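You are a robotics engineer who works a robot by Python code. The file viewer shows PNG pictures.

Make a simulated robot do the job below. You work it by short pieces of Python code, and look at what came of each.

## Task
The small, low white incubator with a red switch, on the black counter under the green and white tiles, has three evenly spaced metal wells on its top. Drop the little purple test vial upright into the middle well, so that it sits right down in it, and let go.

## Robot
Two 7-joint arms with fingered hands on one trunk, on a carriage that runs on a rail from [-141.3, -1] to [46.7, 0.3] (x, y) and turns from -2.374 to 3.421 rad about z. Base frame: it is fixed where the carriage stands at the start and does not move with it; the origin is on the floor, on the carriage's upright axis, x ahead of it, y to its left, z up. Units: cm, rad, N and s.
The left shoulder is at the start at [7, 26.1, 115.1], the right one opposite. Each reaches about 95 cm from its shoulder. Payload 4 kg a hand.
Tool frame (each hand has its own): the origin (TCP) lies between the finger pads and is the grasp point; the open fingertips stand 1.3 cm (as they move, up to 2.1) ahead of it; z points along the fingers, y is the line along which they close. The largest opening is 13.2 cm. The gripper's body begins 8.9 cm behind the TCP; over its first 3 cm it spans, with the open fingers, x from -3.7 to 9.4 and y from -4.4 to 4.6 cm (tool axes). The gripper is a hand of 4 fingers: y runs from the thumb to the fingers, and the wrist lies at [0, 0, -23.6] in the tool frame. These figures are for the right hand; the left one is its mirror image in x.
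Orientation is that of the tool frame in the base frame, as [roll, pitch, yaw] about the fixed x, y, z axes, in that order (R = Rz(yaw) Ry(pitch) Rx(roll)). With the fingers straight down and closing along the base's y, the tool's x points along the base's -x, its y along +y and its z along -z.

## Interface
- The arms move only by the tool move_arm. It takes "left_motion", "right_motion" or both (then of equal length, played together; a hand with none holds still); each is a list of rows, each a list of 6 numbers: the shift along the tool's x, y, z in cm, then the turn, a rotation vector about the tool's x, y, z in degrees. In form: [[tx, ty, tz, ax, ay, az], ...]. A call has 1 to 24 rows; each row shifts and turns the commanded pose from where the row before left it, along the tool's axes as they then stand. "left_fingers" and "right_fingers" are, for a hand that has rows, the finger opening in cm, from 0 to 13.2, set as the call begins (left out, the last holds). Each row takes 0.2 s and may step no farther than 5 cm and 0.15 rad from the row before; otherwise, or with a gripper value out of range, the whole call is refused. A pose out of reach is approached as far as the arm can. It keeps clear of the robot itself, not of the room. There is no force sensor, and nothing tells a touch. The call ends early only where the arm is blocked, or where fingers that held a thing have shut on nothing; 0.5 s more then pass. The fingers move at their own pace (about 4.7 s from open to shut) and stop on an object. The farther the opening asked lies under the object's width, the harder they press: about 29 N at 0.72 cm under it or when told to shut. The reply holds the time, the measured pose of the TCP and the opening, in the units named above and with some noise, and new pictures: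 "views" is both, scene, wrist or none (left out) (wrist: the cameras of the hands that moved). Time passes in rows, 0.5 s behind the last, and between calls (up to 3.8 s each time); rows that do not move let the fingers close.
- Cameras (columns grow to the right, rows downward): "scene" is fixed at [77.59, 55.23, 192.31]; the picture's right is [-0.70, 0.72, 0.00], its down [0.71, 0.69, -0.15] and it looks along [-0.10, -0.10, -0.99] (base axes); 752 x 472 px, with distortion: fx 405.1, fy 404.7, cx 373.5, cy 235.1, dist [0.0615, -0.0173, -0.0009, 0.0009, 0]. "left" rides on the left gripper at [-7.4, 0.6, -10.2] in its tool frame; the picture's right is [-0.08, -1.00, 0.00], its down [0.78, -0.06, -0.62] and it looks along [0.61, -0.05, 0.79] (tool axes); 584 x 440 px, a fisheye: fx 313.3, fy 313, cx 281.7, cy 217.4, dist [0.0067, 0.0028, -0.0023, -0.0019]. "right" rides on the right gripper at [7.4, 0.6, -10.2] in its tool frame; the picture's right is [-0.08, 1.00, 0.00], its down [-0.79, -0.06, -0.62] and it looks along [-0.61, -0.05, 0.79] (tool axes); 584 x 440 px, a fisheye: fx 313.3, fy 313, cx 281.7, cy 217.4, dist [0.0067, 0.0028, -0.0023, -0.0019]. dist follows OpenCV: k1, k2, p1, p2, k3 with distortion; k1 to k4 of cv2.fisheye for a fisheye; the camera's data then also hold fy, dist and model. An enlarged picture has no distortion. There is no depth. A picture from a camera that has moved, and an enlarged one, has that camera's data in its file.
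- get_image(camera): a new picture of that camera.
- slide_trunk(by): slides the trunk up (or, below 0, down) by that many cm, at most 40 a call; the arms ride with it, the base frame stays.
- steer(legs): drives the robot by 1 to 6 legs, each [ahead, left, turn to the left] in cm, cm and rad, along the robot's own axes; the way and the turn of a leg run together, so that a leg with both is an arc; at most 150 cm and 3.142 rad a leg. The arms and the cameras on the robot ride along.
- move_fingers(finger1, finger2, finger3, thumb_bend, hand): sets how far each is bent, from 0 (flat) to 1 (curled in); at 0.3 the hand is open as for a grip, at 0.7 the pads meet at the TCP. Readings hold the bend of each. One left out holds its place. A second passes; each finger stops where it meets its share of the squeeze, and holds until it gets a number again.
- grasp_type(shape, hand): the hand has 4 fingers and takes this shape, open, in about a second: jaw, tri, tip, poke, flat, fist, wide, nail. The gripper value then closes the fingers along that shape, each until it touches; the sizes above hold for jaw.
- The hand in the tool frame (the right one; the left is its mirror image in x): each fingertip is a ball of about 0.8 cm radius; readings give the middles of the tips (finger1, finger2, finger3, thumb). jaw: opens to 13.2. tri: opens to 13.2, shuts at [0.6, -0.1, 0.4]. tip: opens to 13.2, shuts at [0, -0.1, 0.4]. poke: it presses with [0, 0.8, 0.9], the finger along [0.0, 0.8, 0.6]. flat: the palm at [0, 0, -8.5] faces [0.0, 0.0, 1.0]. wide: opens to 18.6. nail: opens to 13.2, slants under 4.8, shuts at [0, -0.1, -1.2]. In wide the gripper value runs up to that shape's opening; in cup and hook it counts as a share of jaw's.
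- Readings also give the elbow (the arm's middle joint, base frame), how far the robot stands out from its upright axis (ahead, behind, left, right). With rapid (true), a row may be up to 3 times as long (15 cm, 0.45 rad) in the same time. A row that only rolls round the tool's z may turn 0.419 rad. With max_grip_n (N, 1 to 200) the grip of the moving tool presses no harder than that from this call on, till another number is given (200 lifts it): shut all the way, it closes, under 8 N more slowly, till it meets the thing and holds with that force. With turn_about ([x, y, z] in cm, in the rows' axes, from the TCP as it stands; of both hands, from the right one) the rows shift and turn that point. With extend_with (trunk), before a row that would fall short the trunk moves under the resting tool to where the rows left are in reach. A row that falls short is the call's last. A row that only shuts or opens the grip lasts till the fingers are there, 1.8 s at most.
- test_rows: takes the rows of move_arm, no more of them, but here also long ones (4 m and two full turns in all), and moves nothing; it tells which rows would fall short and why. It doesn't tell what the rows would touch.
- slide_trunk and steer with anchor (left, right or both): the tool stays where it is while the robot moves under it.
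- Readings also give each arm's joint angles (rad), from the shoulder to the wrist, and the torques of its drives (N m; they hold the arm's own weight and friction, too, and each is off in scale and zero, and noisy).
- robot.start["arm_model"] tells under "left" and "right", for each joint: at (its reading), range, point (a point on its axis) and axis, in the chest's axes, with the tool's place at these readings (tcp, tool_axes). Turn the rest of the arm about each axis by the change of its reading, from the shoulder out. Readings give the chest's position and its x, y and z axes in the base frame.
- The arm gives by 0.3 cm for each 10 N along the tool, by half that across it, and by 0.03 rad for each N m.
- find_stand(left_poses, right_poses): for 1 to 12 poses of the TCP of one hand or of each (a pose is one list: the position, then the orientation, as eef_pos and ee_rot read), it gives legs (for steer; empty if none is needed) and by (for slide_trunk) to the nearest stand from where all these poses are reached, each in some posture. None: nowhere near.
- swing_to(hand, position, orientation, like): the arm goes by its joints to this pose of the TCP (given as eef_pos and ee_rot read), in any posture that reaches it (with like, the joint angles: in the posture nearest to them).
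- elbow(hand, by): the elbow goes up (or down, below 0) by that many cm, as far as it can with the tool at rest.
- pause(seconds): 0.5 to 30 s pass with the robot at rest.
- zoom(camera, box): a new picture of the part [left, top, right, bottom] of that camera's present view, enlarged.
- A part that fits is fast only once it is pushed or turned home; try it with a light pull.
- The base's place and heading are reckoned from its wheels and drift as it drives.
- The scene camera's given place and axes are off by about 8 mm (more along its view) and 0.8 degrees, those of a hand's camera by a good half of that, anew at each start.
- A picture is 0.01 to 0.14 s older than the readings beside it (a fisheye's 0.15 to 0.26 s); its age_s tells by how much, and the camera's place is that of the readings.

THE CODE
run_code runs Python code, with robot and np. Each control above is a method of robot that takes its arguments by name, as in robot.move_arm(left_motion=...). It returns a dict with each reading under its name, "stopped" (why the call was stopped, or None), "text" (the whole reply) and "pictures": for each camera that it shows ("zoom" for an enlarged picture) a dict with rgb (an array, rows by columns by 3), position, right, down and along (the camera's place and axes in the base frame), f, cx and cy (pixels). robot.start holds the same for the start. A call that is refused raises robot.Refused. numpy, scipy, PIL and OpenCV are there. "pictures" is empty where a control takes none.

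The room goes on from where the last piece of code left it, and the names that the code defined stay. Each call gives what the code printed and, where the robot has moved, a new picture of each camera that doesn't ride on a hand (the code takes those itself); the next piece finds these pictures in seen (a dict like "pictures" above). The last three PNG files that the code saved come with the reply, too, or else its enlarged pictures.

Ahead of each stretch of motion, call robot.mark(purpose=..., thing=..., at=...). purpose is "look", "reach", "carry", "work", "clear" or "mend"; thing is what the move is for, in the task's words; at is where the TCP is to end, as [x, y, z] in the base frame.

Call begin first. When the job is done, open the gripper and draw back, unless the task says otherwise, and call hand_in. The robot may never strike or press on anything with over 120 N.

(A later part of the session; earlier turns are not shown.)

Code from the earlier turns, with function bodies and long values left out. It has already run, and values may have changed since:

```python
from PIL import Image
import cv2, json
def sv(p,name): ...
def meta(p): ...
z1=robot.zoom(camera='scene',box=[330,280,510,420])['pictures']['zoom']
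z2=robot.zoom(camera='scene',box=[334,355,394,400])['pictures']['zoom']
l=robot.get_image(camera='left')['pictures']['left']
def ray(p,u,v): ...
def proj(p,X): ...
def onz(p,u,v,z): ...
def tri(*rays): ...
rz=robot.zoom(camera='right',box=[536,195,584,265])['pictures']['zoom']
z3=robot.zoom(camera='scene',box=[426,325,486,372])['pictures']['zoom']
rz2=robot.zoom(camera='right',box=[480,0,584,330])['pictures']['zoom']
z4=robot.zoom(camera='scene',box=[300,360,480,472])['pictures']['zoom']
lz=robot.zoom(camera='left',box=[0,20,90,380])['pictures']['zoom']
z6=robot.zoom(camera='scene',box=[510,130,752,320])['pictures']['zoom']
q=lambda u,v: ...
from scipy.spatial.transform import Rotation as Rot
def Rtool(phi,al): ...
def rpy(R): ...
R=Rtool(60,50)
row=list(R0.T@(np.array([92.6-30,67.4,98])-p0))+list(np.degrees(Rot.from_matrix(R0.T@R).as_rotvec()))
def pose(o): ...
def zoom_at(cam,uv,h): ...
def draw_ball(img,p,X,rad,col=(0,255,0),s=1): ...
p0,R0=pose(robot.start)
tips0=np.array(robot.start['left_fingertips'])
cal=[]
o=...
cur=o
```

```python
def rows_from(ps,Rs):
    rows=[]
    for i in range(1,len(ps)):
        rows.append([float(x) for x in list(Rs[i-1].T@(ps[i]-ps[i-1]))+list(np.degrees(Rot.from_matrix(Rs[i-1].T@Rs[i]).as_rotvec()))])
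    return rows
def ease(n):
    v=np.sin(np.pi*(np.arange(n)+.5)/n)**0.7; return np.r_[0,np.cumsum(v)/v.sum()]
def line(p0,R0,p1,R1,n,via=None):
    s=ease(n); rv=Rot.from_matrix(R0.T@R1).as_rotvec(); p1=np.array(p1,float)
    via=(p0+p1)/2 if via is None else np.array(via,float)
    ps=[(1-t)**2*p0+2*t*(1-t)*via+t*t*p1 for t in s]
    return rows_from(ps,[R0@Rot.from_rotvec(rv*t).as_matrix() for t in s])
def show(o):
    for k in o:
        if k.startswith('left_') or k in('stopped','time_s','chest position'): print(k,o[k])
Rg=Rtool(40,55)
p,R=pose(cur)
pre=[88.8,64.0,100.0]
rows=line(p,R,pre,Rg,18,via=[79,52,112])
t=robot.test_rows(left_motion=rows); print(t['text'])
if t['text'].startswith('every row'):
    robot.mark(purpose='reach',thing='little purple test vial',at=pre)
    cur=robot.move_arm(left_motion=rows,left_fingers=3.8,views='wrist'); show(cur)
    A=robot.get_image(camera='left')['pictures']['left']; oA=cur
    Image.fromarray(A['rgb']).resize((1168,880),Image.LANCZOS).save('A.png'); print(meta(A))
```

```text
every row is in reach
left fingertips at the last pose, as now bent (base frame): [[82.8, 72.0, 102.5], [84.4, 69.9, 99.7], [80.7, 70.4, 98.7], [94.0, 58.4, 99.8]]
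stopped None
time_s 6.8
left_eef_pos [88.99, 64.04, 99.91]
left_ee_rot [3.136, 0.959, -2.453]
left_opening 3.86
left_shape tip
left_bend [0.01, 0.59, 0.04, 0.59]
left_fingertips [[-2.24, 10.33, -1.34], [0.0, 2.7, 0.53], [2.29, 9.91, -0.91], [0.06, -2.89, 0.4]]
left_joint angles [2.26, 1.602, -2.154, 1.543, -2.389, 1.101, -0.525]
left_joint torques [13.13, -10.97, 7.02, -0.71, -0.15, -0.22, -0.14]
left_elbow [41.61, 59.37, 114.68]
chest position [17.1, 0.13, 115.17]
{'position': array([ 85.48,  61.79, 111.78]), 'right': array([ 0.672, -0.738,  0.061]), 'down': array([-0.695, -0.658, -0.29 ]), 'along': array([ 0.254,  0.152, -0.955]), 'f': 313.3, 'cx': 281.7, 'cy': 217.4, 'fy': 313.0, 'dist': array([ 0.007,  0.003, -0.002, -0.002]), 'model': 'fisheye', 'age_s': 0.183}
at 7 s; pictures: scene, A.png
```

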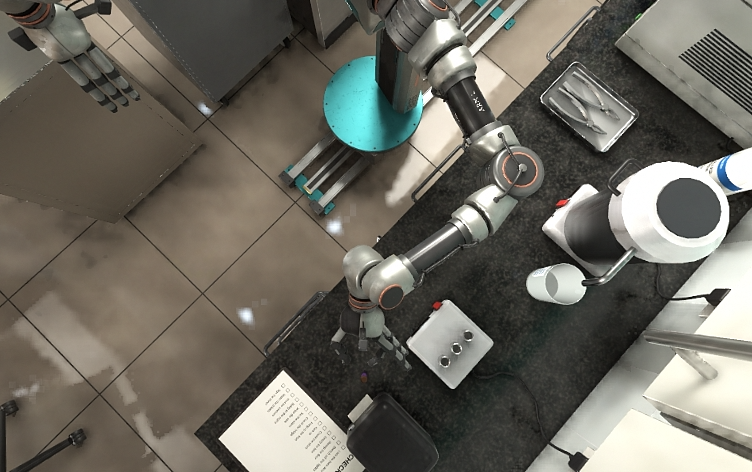

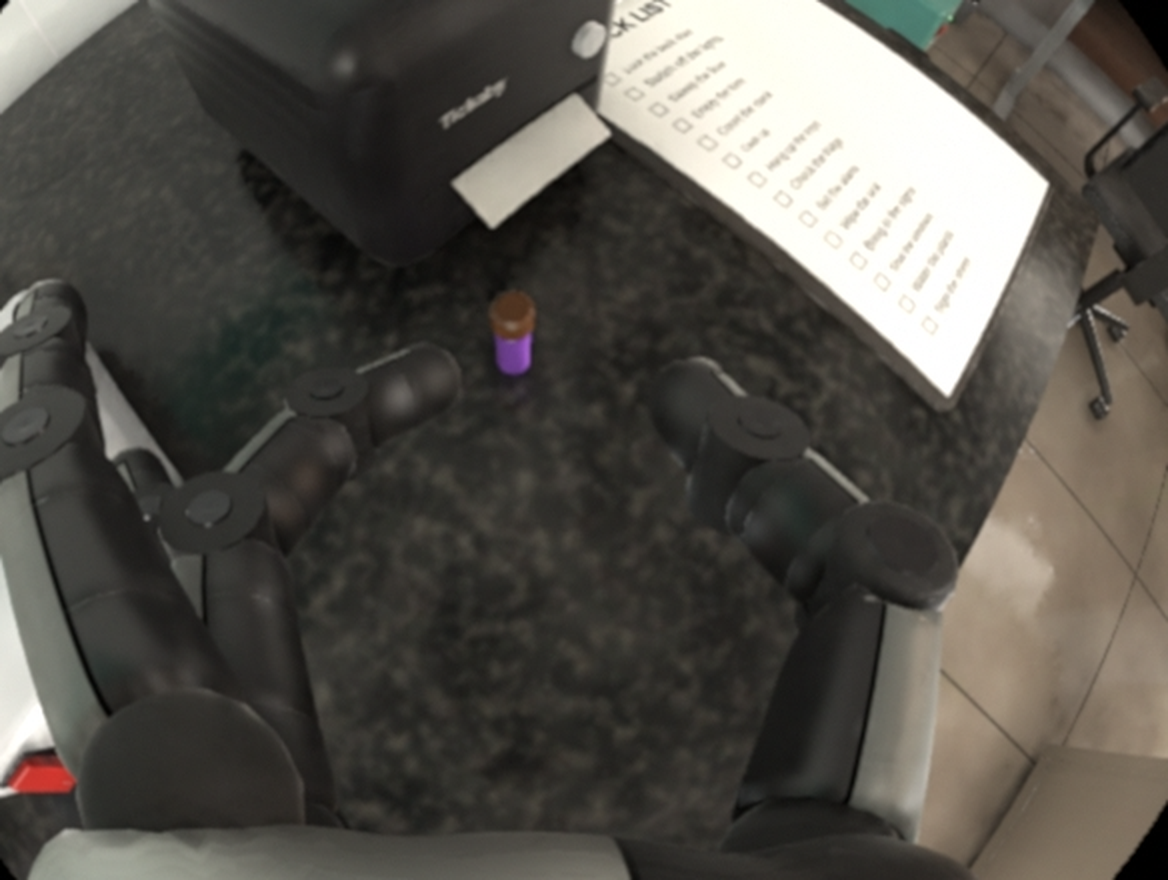

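```python
def gam(p,g=0.6): return np.clip(255*(p['rgb']/255.)**g,0,255).astype(np.uint8).copy()
Az=zoom_at('left',(256,166),32); Image.fromarray(gam(Az)).save('Az.png'); print(meta(Az))
Af=zoom_at('left',(278,196),100); im=cv2.resize(gam(Af,0.5),None,fx=2,fy=2,interpolation=cv2.INTER_CUBIC)
p,R=pose(cur)
for i in(1,3): draw_ball(im,Af,p+R@np.array(cur['left_fingertips'][i]),0.8,s=2)
Image.fromarray(im[200:900]).save('Af.png');print(meta(Af))
sA=robot.zoom(camera='scene',box=[320,320,440,400])['pictures']['zoom']; im=gam(sA)
for i in range(4): draw_ball(im,sA,p+R@np.array(cur['left_fingertips'][i]),0.8)
Image.fromarray(im).save('sA.png')
print(tri(ray(A,256.3,153.3),ray(rz,446,252)),tri(ray(A,256.3,153.3),ray(z2,374,258)))
```

```text
{'position': array([ 85.48,  61.79, 111.78]), 'right': array([ 0.672, -0.738,  0.061]), 'down': array([-0.695, -0.658, -0.29 ]), 'along': array([ 0.254,  0.152, -0.955]), 'f': 2178.6, 'cx': 477.2, 'cy': 660.2, 'age_s': 0.183}
{'position': array([ 85.48,  61.79, 111.78]), 'right': array([ 0.672, -0.738,  0.061]), 'down': array([-0.695, -0.658, -0.29 ]), 'along': array([ 0.254,  0.152, -0.955]), 'f': 837.9, 'cx': 303.4, 'cy': 358.1, 'age_s': 0.183}
(array([92.983, 69.347, 92.275]), [np.float64(0.06211228159880625), np.float64(0.06211228159884267)]) (array([92.072, 67.337, 96.185]), [np.float64(0.8191815522661381), np.float64(0.8191815522661491)])
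at 7 s; pictures: Az.png, Af.png, sA.png
```

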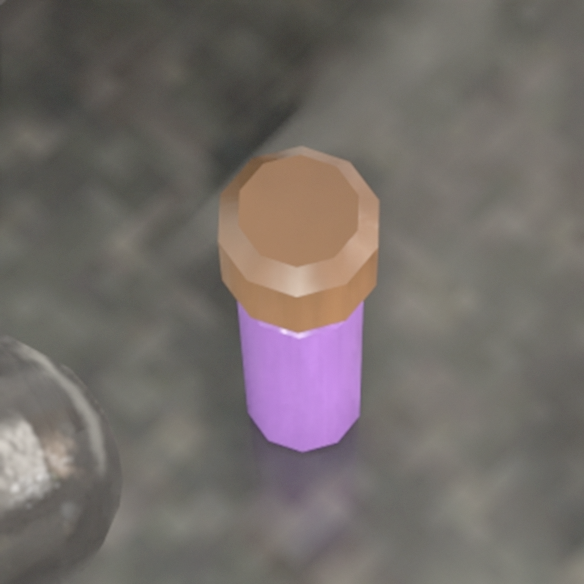

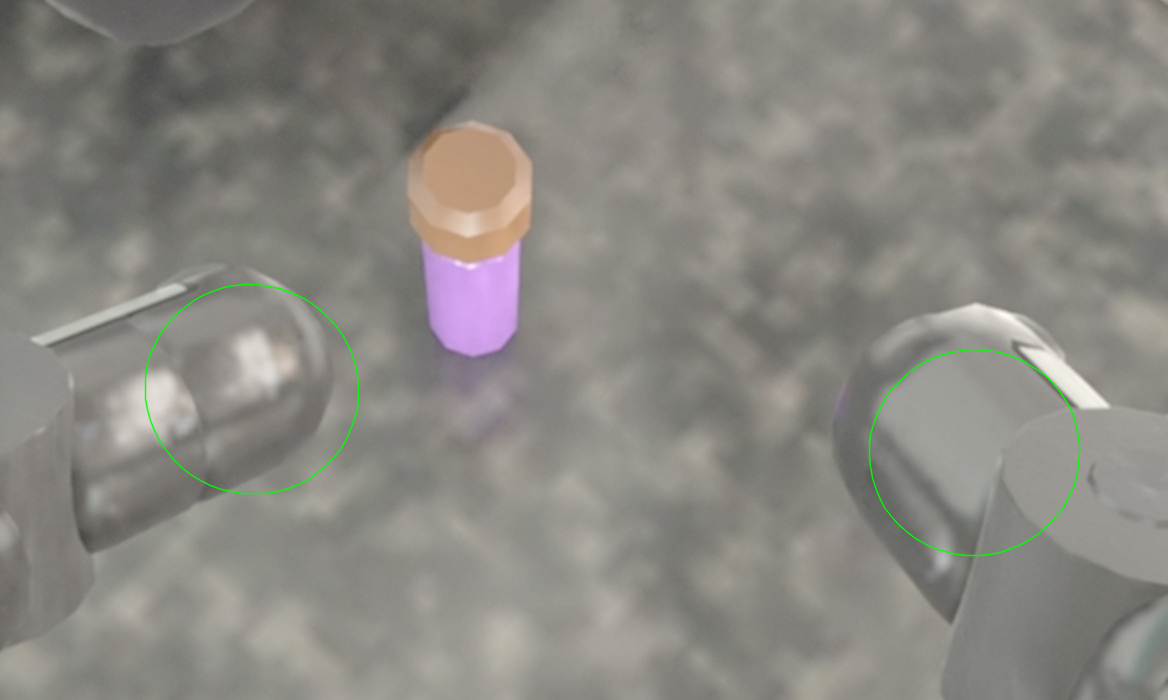

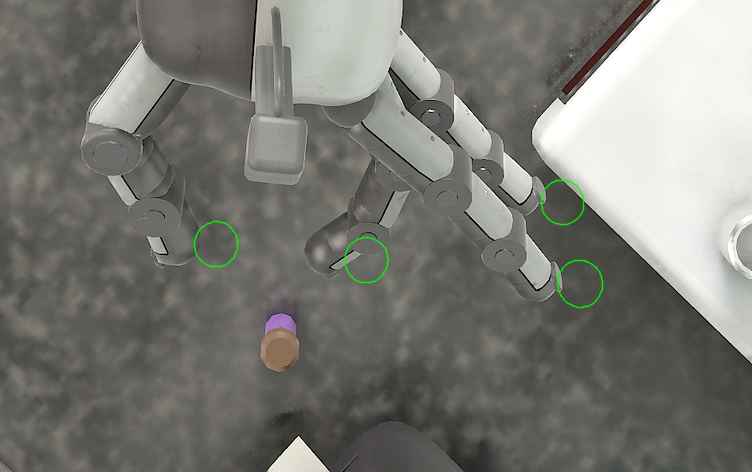

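```python
from scipy.optimize import least_squares
# decagon vertices seen in Az: top face, shoulder, cap's lower edge, body foot
topv=[(301,153),(337,162),(358,191),(358,227),(334,256),(297,267),(261,254),(239,224),(241,188),(265,161)]
shv={0:(302,146),1:(349,160),2:(379,200),3:(379,248),4:(346,284),5:(296,297),6:(248,280),7:(219,241),8:(221,194),9:(253,158)}
lowv={3:(377,281),4:(347,319),5:(297,333),6:(250,316),7:(222,277)}
botv={3:(360,413),4:(339,442),5:(303,452),6:(268,440),7:(247,411)}
def vert(c,z,rr,a,k): return np.array([c[0]+rr*np.cos(a-k*np.pi/5),c[1]+rr*np.sin(a-k*np.pi/5),z])
RC=1.51/2/np.cos(np.pi/10)
def res(x):
    c=x[:2];zt,a,rt,zs,zl,zb,rb=x[2:];e=[]
    for k,uv in enumerate(topv): e+=list(proj(Az,vert(c,zt,rt,a,k))-uv)
    for D,z,rr in((shv,zs,RC),(lowv,zl,RC),(botv,zb,rb)):
        for k,uv in D.items(): e+=list(proj(Az,vert(c,z,rr,a,k))-uv)
    return e
f=least_squares(res,[92.5,69,92.5,0.7,0.6,92.3,91.6,88.5,0.65]);print(f.x,np.std(f.fun)); vm=f.x
F1=zoom_at('left',(211,192),32);F2=zoom_at('left',(348,203),32)
Image.fromarray(np.hstack([gam(F1,.5),gam(F2,.5)])).save('F.png')
Image.fromarray(z2['rgb'][170:310,304:444]).resize((840,840),Image.BICUBIC).save('z2b.png')
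```

```text
[92.48  68.905 93.425  0.733  0.588 93.186 92.435 89.094  0.672] 0.9258706252955508
at 7 s; pictures: F.png, z2b.png
```

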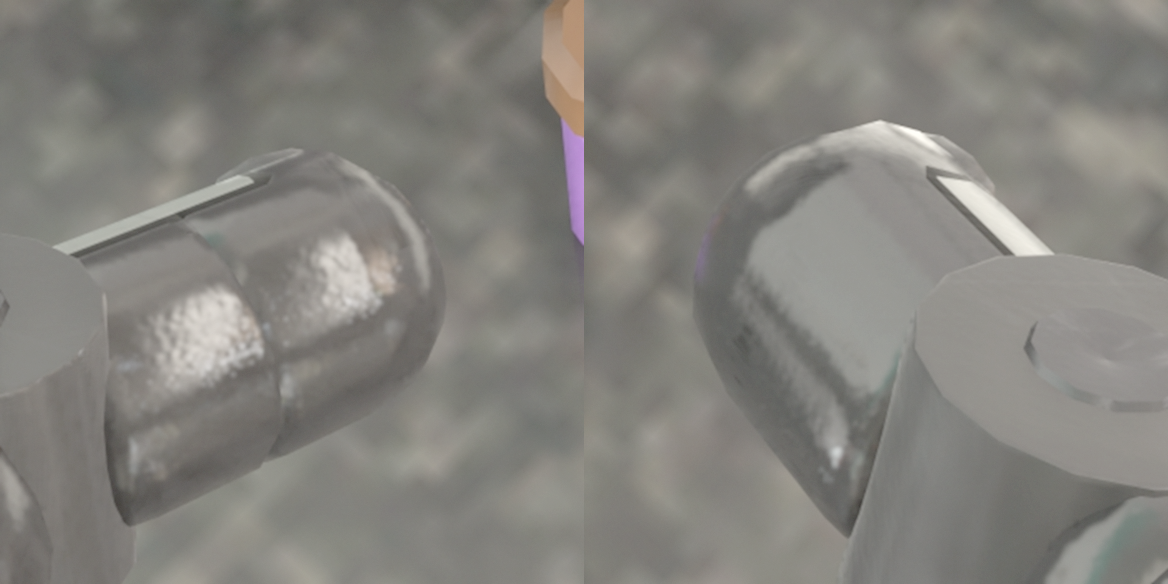

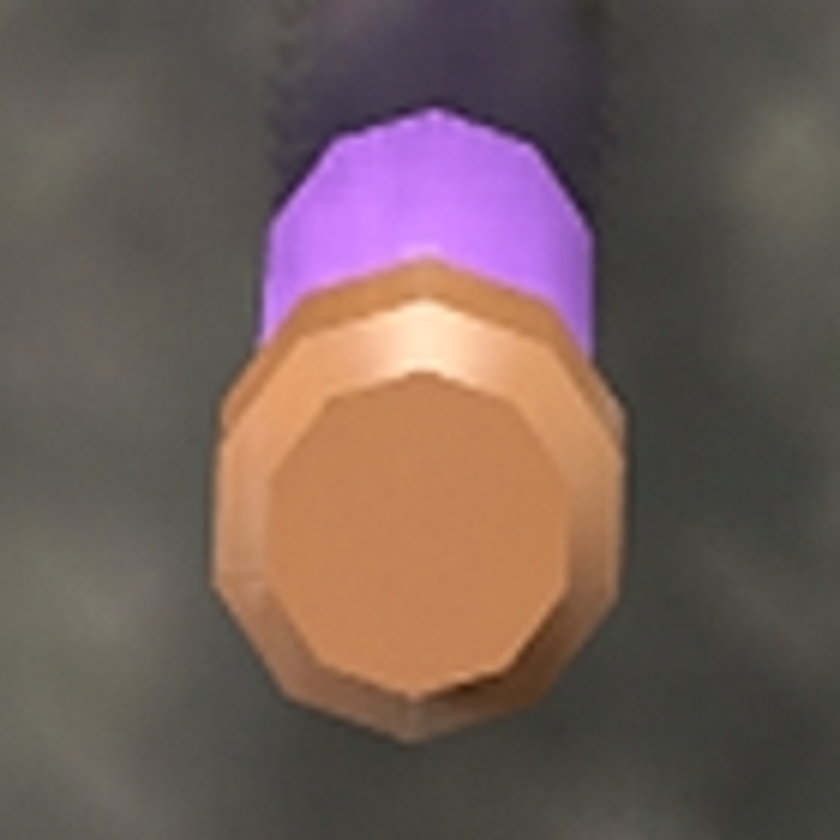

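```python
def cone(pic,pts,ang0=None):
    D=np.array([ray(pic,*u)[1] for u in pts])
    def rs(x):
        d=ray(pic,x[0],x[1])[1]; return (np.arccos(np.clip(D@d,-1,1))-(ang0 if ang0 else x[2]))*2000
    f=least_squares(rs,[290,290,0.065]); return f.x,ray(pic,*f.x[:2])[1]
p,R=pose(oA); T=np.array(oA['left_fingertips']); C=A['position']
Xf,Xt=p+R@T[1],p+R@T[3]
xf,df=cone(F1,[(446,290),(435,345),(412,382),(425,222),(395,186),(350,163)],0.8/np.linalg.norm(Xf-C))
xt,dt=cone(F2,[(110,285),(124,225),(161,175),(211,143),(122,345),(146,388)],0.93/np.linalg.norm(Xt-C))
print(xf,xt)
af,at_=C+df*np.linalg.norm(Xf-C),C+dt*np.linalg.norm(Xt-C)
print(R.T@(af-Xf),R.T@(at_-Xt),np.linalg.norm(af-at_),np.linalg.norm(Xf-Xt))
off=R.T@((af+at_-Xf-Xt)/2); print('apparent offset in tool',off)
Papp=np.array([0.03,-0.03,0.45])+off
capc=np.array([vm[0],vm[1],92.9])
g=capc-Rg@Papp; print('grasp',g)
near=g+np.array([-0.5,-0.45,1.5])
print([ (g+Rg@t).round(1) for t in T])
robot.mark(purpose='reach',thing='little purple test vial',at=[float(x) for x in g])
cur=robot.move_arm(left_motion=line(p,R,near,Rg,6,via=near+[-0.8,-0.8,3.0])); show(cur); oB=cur
B=robot.get_image(camera='left')['pictures']['left']
Bz=zoom_at('left',proj(B,capc-[0,0,1]),40); Image.fromarray(gam(Bz)).save('Bz.png'); print(meta(Bz))
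Image.fromarray(gam(B)).resize((1168,880),Image.LANCZOS).save('B.png')
```

```text
[307.978 291.754   0.065] [266.334 287.939   0.065]
[-0.104  0.188  0.031] [-0.093  0.151  0.112] 5.627806263523525 5.591833330849553
apparent offset in tool [-0.098  0.17   0.071]
grasp [92.213 68.499 93.143]
[array([85.7, 76.5, 95.7]), array([90.8, 70.8, 92.8]), array([84.3, 74.8, 91.8]), array([94.3, 66.5, 92.9])]
stopped None
time_s 8.5
left_eef_pos [91.46, 67.9, 94.65]
left_ee_rot [-3.134, 0.962, -2.431]
left_opening 3.86
left_shape tip
left_bend [0.01, 0.59, 0.04, 0.59]
left_fingertips [[-2.24, 10.33, -1.34], [0.0, 2.7, 0.53], [2.29, 9.91, -0.91], [0.06, -2.89, 0.4]]
left_joint angles [2.117, 1.506, -2.225, 1.323, -2.34, 0.862, -0.454]
left_joint torques [13.73, -9.54, 6.45, -1.81, -0.12, -0.32, -0.12]
left_elbow [44.52, 58.26, 116.06]
chest position [17.09, 0.11, 115.17]
{'position': array([ 87.94,  65.63, 106.57]), 'right': array([ 0.679, -0.731,  0.067]), 'down': array([-0.688, -0.665, -0.29 ]), 'along': array([ 0.257,  0.151, -0.955]), 'f': 2178.6, 'cx': 339.5, 'cy': 444.6, 'age_s': 0.196}
at 8 s; pictures: scene, Bz.png, B.png
```

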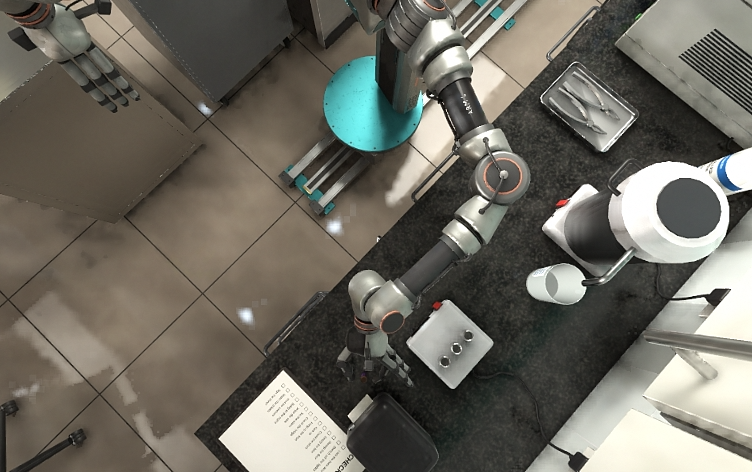

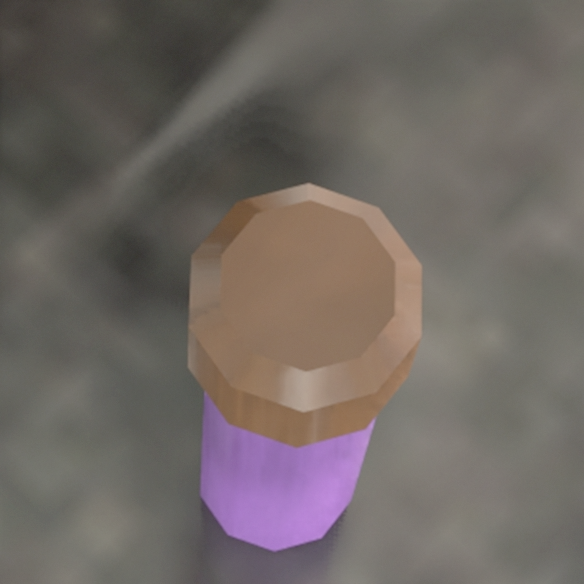

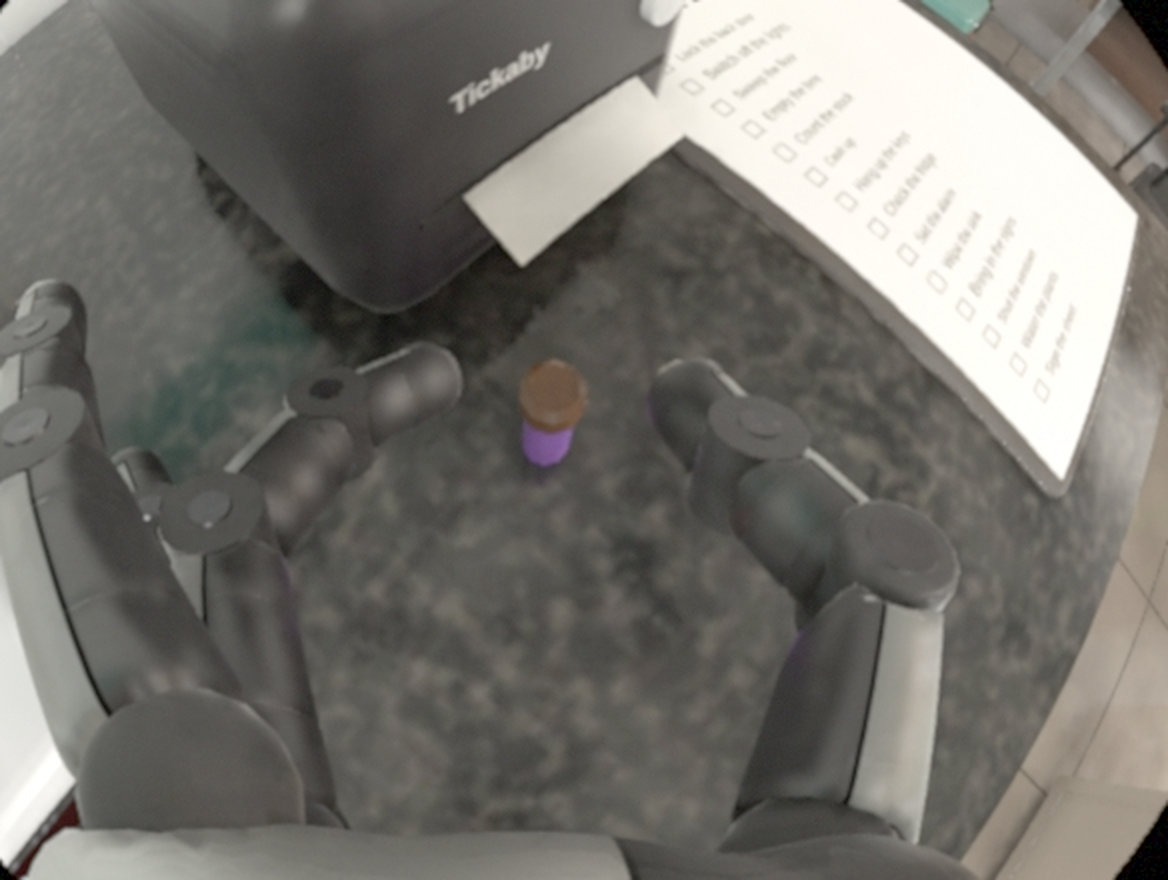

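```python
topB=[(313,200),(366,213),(396,257),(395,312),(360,356),(306,372),(253,354),(219,308),(222,253),(257,211)]
shB={0:(310,183),1:(379,204),2:(422,265),3:(421,336),4:(376,392),5:(304,412),6:(231,387),7:(189,328),8:(192,258),9:(240,200)}
lowB={4:(368,429),5:(297,448),6:(228,424),7:(188,367)}
botB={3:(353,496),4:(322,538),5:(274,551),6:(227,535),7:(200,493)}
def resB(x):
    c=x[:2];zt,a,rt,zs,zl,zb,rb=x[2:];e=[]
    for k,uv in enumerate(topB): e+=list(proj(Bz,vert(c,zt,rt,a,k))-uv)
    for D,z,rr in((shB,zs,RC),(lowB,zl,RC),(botB,zb,rb)):
        for k,uv in D.items(): e+=list(proj(Bz,vert(c,z,rr,a,k))-uv)
    return e
for RC in (0.78,0.794,0.81):
    fa=least_squares(res,vm); f=least_squares(resB,vm);print(RC,fa.x,'\n     ',f.x,np.std(f.fun))
print(tri(ray(Az,*np.mean(topv,0)),ray(Bz,*np.mean(topB,0))))
print('label',tri(ray(A,493/2,228/2),ray(B,522/2,266/2)))
print('paper',tri(ray(A,948/2,399/2),ray(B,1061/2,483/2)))
```

```text
0.78 [92.358 68.781 93.746  0.733  0.578 93.511 92.773 89.49   0.661] 
      [92.019 68.514 93.789  0.73   0.583 93.567 92.782 89.499  0.656] 1.6717362027294453
0.794 [92.481 68.907 93.422  0.733  0.588 93.183 92.432 89.09   0.672] 
      [92.092 68.566 93.559  0.73   0.593 93.333 92.534 89.193  0.668] 1.6717362027820468
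0.81 [92.622 69.05  93.052  0.733  0.6   92.808 92.042 88.632  0.686] 
      [92.176 68.625 93.297  0.73   0.605 93.066 92.251 88.843  0.681] 1.6717362031088774
(array([91.508, 68.044, 95.709]), [np.float64(0.10357517730557621), np.float64(0.10357517730558231)])
label (array([92.67 , 70.014, 96.522]), [np.float64(0.13471938947304993), np.float64(0.13471938947306905)])
paper (array([103.605,  54.09 ,  90.517]), [np.float64(0.20263168228604606), np.float64(0.2026316822860762)])
at 8 s; pictures: none, as the robot has not moved
```

```python
RC=0.785; vm=least_squares(resB,vm).x; print(vm)
p,R=pose(cur)
Papp=np.array([0.03,-0.03,0.45])+off-0.08*np.array([0.61,-0.05,0.79])
capc=np.array([vm[0],vm[1],(vm[5]+vm[6])/2])
g=capc-R@Papp; print(g,g-p)
robot.mark(purpose='reach',thing='little purple test vial',at=[float(x) for x in g])
cur=robot.move_arm(left_motion=line(p,R,g,R,4),left_fingers=2.3); show(cur); oC=cur
Cz=zoom_at('left',(277,205),50); Image.fromarray(gam(Cz)).resize((1168,1168),Image.BICUBIC).save('Cz.png'); print(meta(Cz))
```

```text
[92.045 68.533 93.707  0.73   0.586 93.483 92.693 89.39   0.66 ]
[91.801 68.137 93.255] [ 0.341  0.237 -1.395]
stopped None
time_s 9.8
left_eef_pos [91.91, 68.14, 93.38]
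left_ee_rot [-3.137, 0.959, -2.434]
left_opening 2.17
left_shape tip
left_bend [0.02, 0.63, 0.07, 0.64]
left_fingertips [[-2.29, 10.17, -1.25], [-0.04, 2.01, 0.64], [2.28, 9.55, -0.68], [-0.02, -2.12, 0.39]]
left_joint angles [2.08, 1.484, -2.238, 1.295, -2.339, 0.822, -0.422]
left_joint torques [15.06, -8.84, 6.45, -1.61, -0.04, -0.19, -0.17]
left_elbow [44.97, 58.2, 116.28]
chest position [17.1, 0.13, 115.16]
{'position': array([ 88.34,  66.03, 105.2 ]), 'right': array([ 0.678, -0.732,  0.069]), 'down': array([-0.689, -0.665, -0.289]), 'along': array([ 0.258,  0.148, -0.955]), 'f': 1790.6, 'cx': 319.8, 'cy': 365.4, 'age_s': 0.194}
at 10 s; pictures: scene, Cz.png
```

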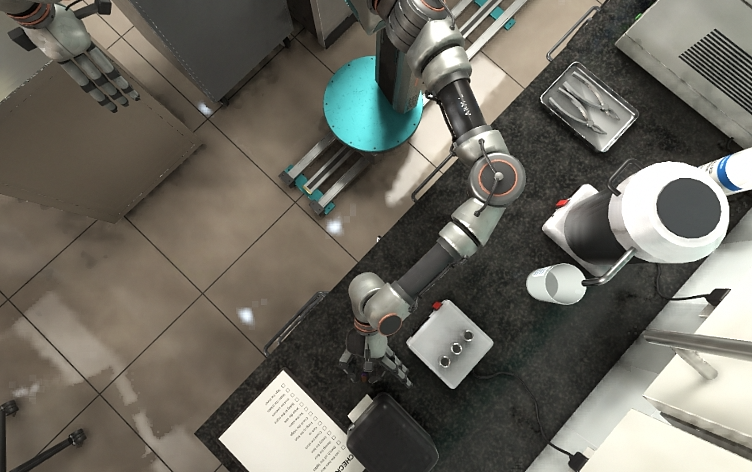

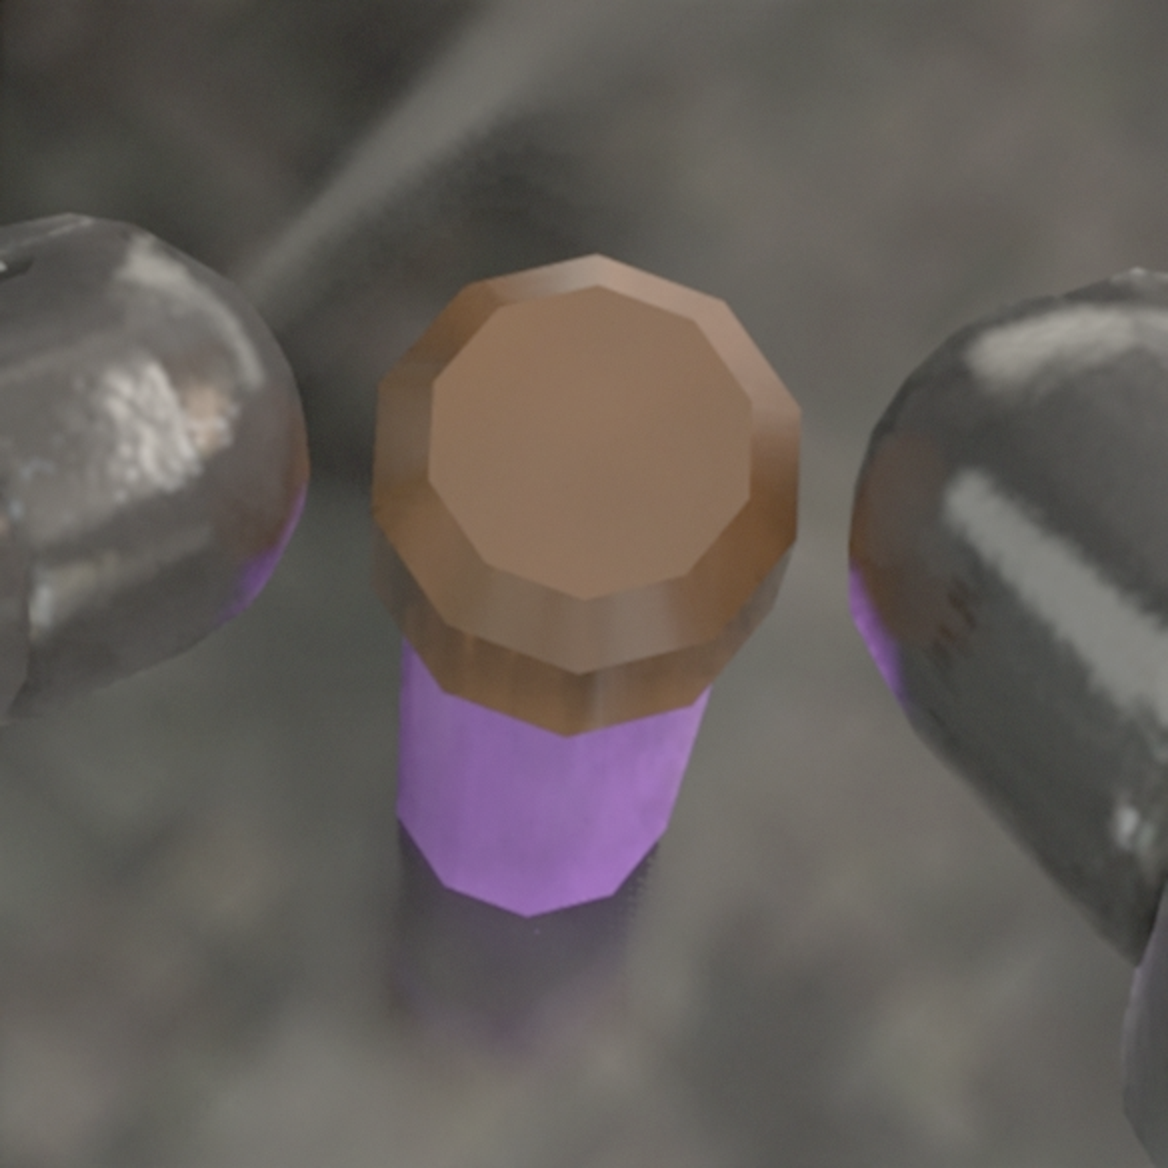

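```python
robot.mark(purpose='reach',thing='little purple test vial',at=[float(x) for x in cur['left_eef_pos']])
cur=robot.move_arm(left_motion=[[0,0,0,0,0,0]],left_fingers=0,max_grip_n=6); show(cur); oD=cur
Dz=zoom_at('left',(277,205),50); Image.fromarray(gam(Dz)).resize((1168,1168),Image.BICUBIC).save('Dz.png')
```

```text
stopped None
time_s 11.1
left_eef_pos [91.89, 68.1, 93.35]
left_ee_rot [-3.132, 0.961, -2.433]
left_opening 1.19
left_shape tip
left_bend [0.1, 0.67, 0.13, 0.67]
left_fingertips [[-2.35, 9.46, -0.62], [0.03, 1.34, 0.54], [2.3, 9.1, -0.26], [-0.04, -1.47, 0.4]]
left_joint angles [2.079, 1.484, -2.238, 1.295, -2.34, 0.82, -0.421]
left_joint torques [14.46, -8.54, 6.27, -1.8, -0.03, -0.18, -0.15]
left_elbow [44.97, 58.2, 116.28]
chest position [17.08, 0.12, 115.17]
at 11 s; pictures: scene, Dz.png
```

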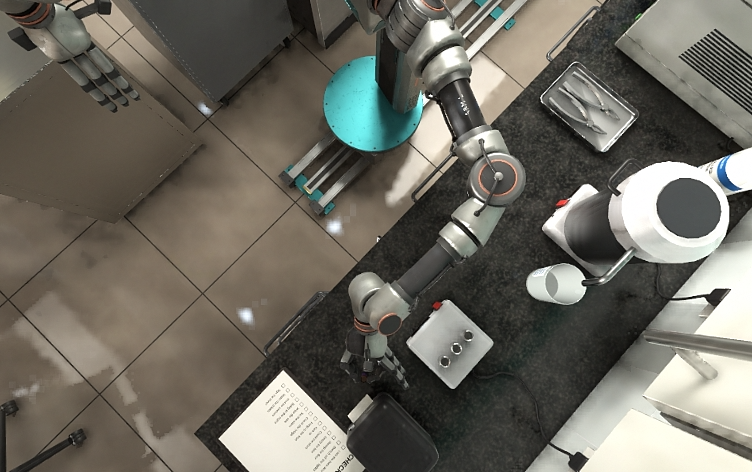

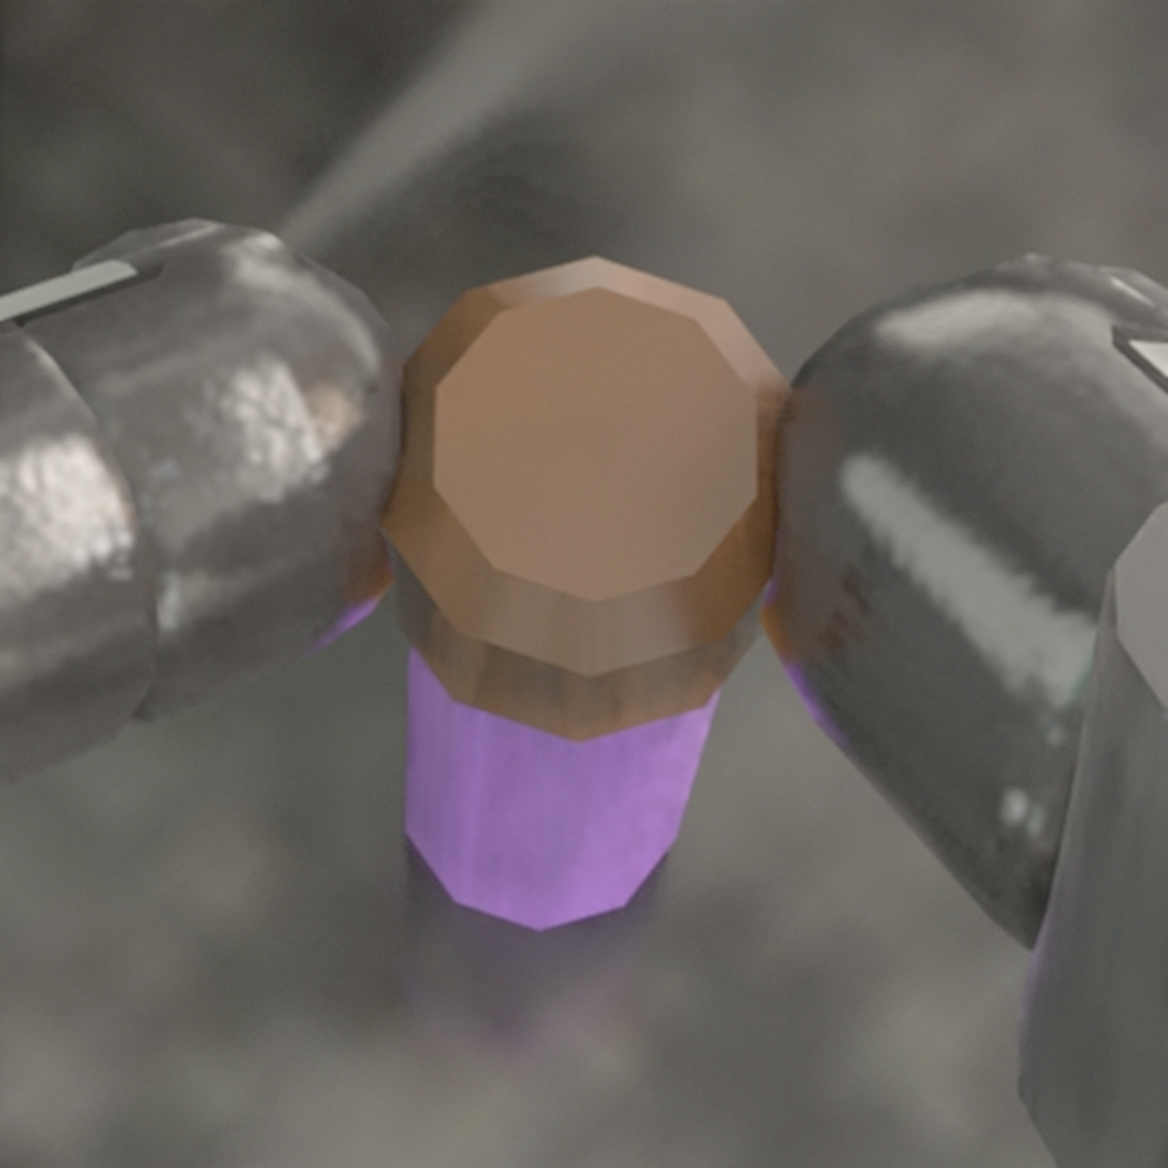

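```python
p,R=pose(cur); pD,RD=p,R
robot.mark(purpose='carry',thing='little purple test vial',at=[72.2,77.7,104.0])
cur=robot.move_arm(left_motion=line(p,R,p+[0,-0.2,3.0],R,4)); show(cur)
Ez=zoom_at('left',(277,205),50); Image.fromarray(np.hstack([gam(Dz),gam(Ez)])).save('Ez.png')
```

```text
stopped None
time_s 12.4
left_eef_pos [92.02, 67.96, 96.36]
left_ee_rot [-3.135, 0.96, -2.434]
left_opening 1.16
left_shape tip
left_bend [0.27, 0.67, 0.24, 0.67]
left_fingertips [[-2.31, 7.71, 0.4], [0.03, 1.34, 0.54], [2.31, 8.03, 0.31], [-0.04, -1.47, 0.4]]
left_joint angles [2.119, 1.503, -2.185, 1.309, -2.318, 0.883, -0.503]
left_joint torques [15.05, -9.14, 6.66, -1.35, -0.08, -0.27, -0.12]
left_elbow [44.46, 58.38, 116.06]
chest position [17.09, 0.12, 115.17]
at 12 s; pictures: scene, Ez.png
```

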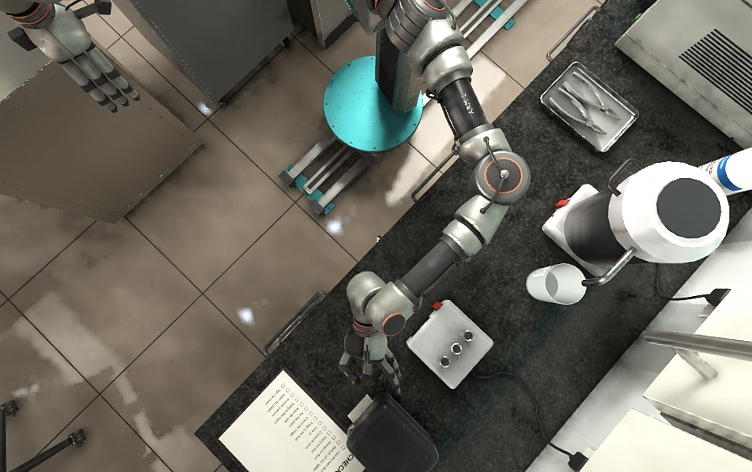

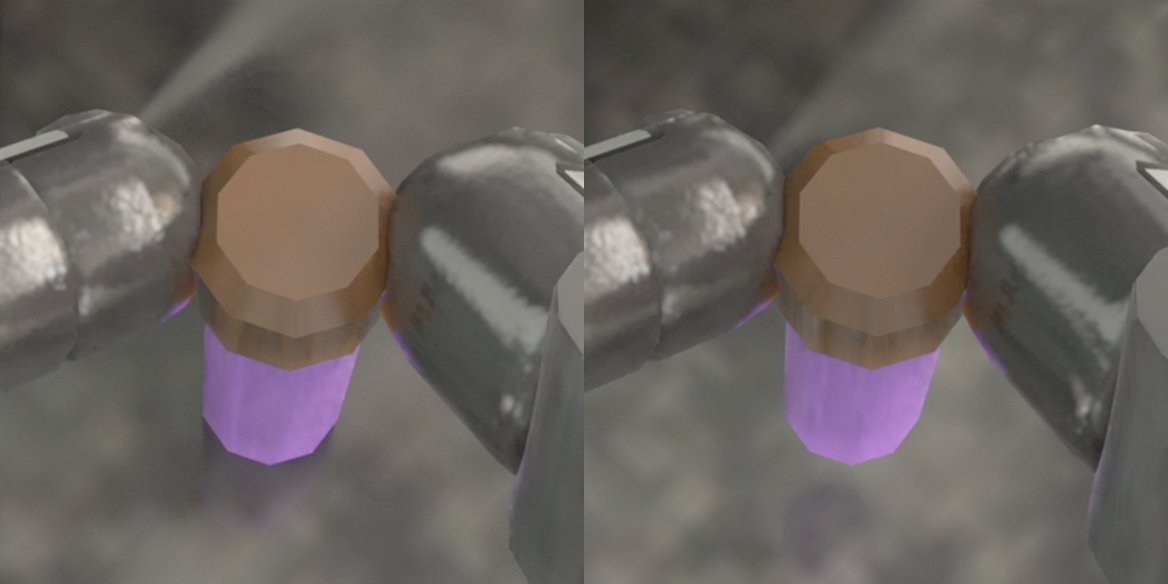

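```python
o=robot.get_image(camera='left'); E=o['pictures']['left']; print(o['text'])
o=robot.get_image(camera='left'); E2=o['pictures']['left']
Image.fromarray(np.hstack([gam(E),gam(E2)])).save('E.png')
p,R=pose(cur)
hov=np.array([72.3,77.4,104.0])
rows=line(p,R,hov,RD,14,via=[90,68.5,108.5])
print(robot.test_rows(left_motion=rows)['text'])
```

```text
taken
every row is in reach
left fingertips at the last pose, as now bent (base frame): [[68.5, 84.4, 105.6], [71.6, 78.8, 103.7], [66.3, 82.9, 101.9], [73.4, 76.5, 103.8]]
at 12 s; pictures: scene, E.png
```

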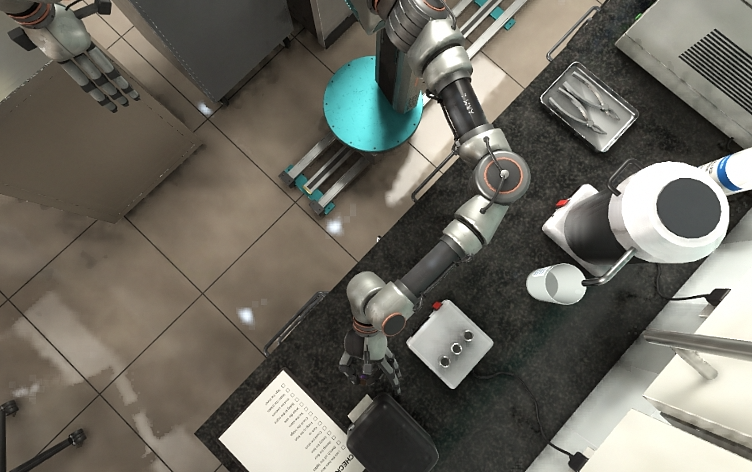

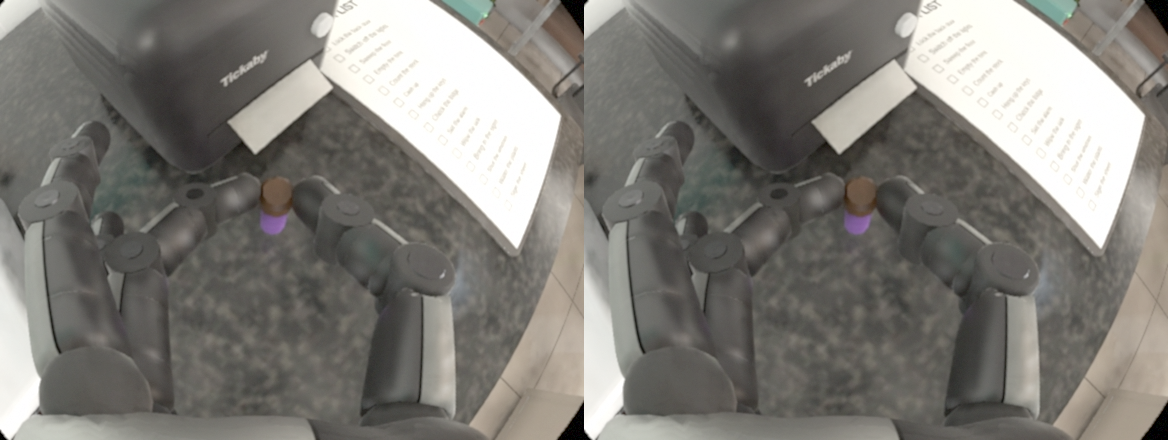

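```python
robot.mark(purpose='carry',thing='little purple test vial',at=[float(x) for x in hov])
cur=robot.move_arm(left_motion=rows); show(cur); oG=cur
G=robot.get_image(camera='left')['pictures']['left']; Image.fromarray(G['rgb']).resize((1168,880),Image.LANCZOS).save('G.png')
Gz=zoom_at('left',(272,225),55); Image.fromarray(Gz['rgb']).resize((1168,1168),Image.BICUBIC).save('Gz.png'); print(meta(Gz))
sG=robot.zoom(camera='scene',box=[416,315,516,385])['pictures']['zoom']; sv(sG,'sG.png')
```

```text
stopped stopped in row 11 (left hand): the held thing left the tool; the commanded pose is now the measured one
time_s 15.0
left_eef_pos [78.71, 74.18, 104.99]
left_ee_rot [-3.135, 0.96, -2.434]
left_opening 0.01
left_shape tip
left_bend [0.07, 0.71, 0.06, 0.71]
left_fingertips [[-2.28, 9.76, -0.74], [-0.01, 0.46, 0.51], [2.27, 9.8, -0.86], [0.02, -0.73, 0.32]]
left_joint angles [2.257, 1.923, -1.784, 1.578, -2.314, 1.176, -1.0]
left_joint torques [3.48, -11.57, 6.48, 0.33, 0.13, -0.53, -0.15]
left_elbow [31.88, 60.56, 108.49]
chest position [17.14, 0.1, 115.15]
{'position': array([ 75.15,  71.96, 116.83]), 'right': array([ 0.679, -0.732,  0.066]), 'down': array([-0.688, -0.665, -0.291]), 'along': array([ 0.257,  0.152, -0.955]), 'f': 1621.8, 'cx': 344.4, 'cy': 250.5, 'age_s': 0.185}
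at 15 s; pictures: scene, G.png, Gz.png, sG.png
```

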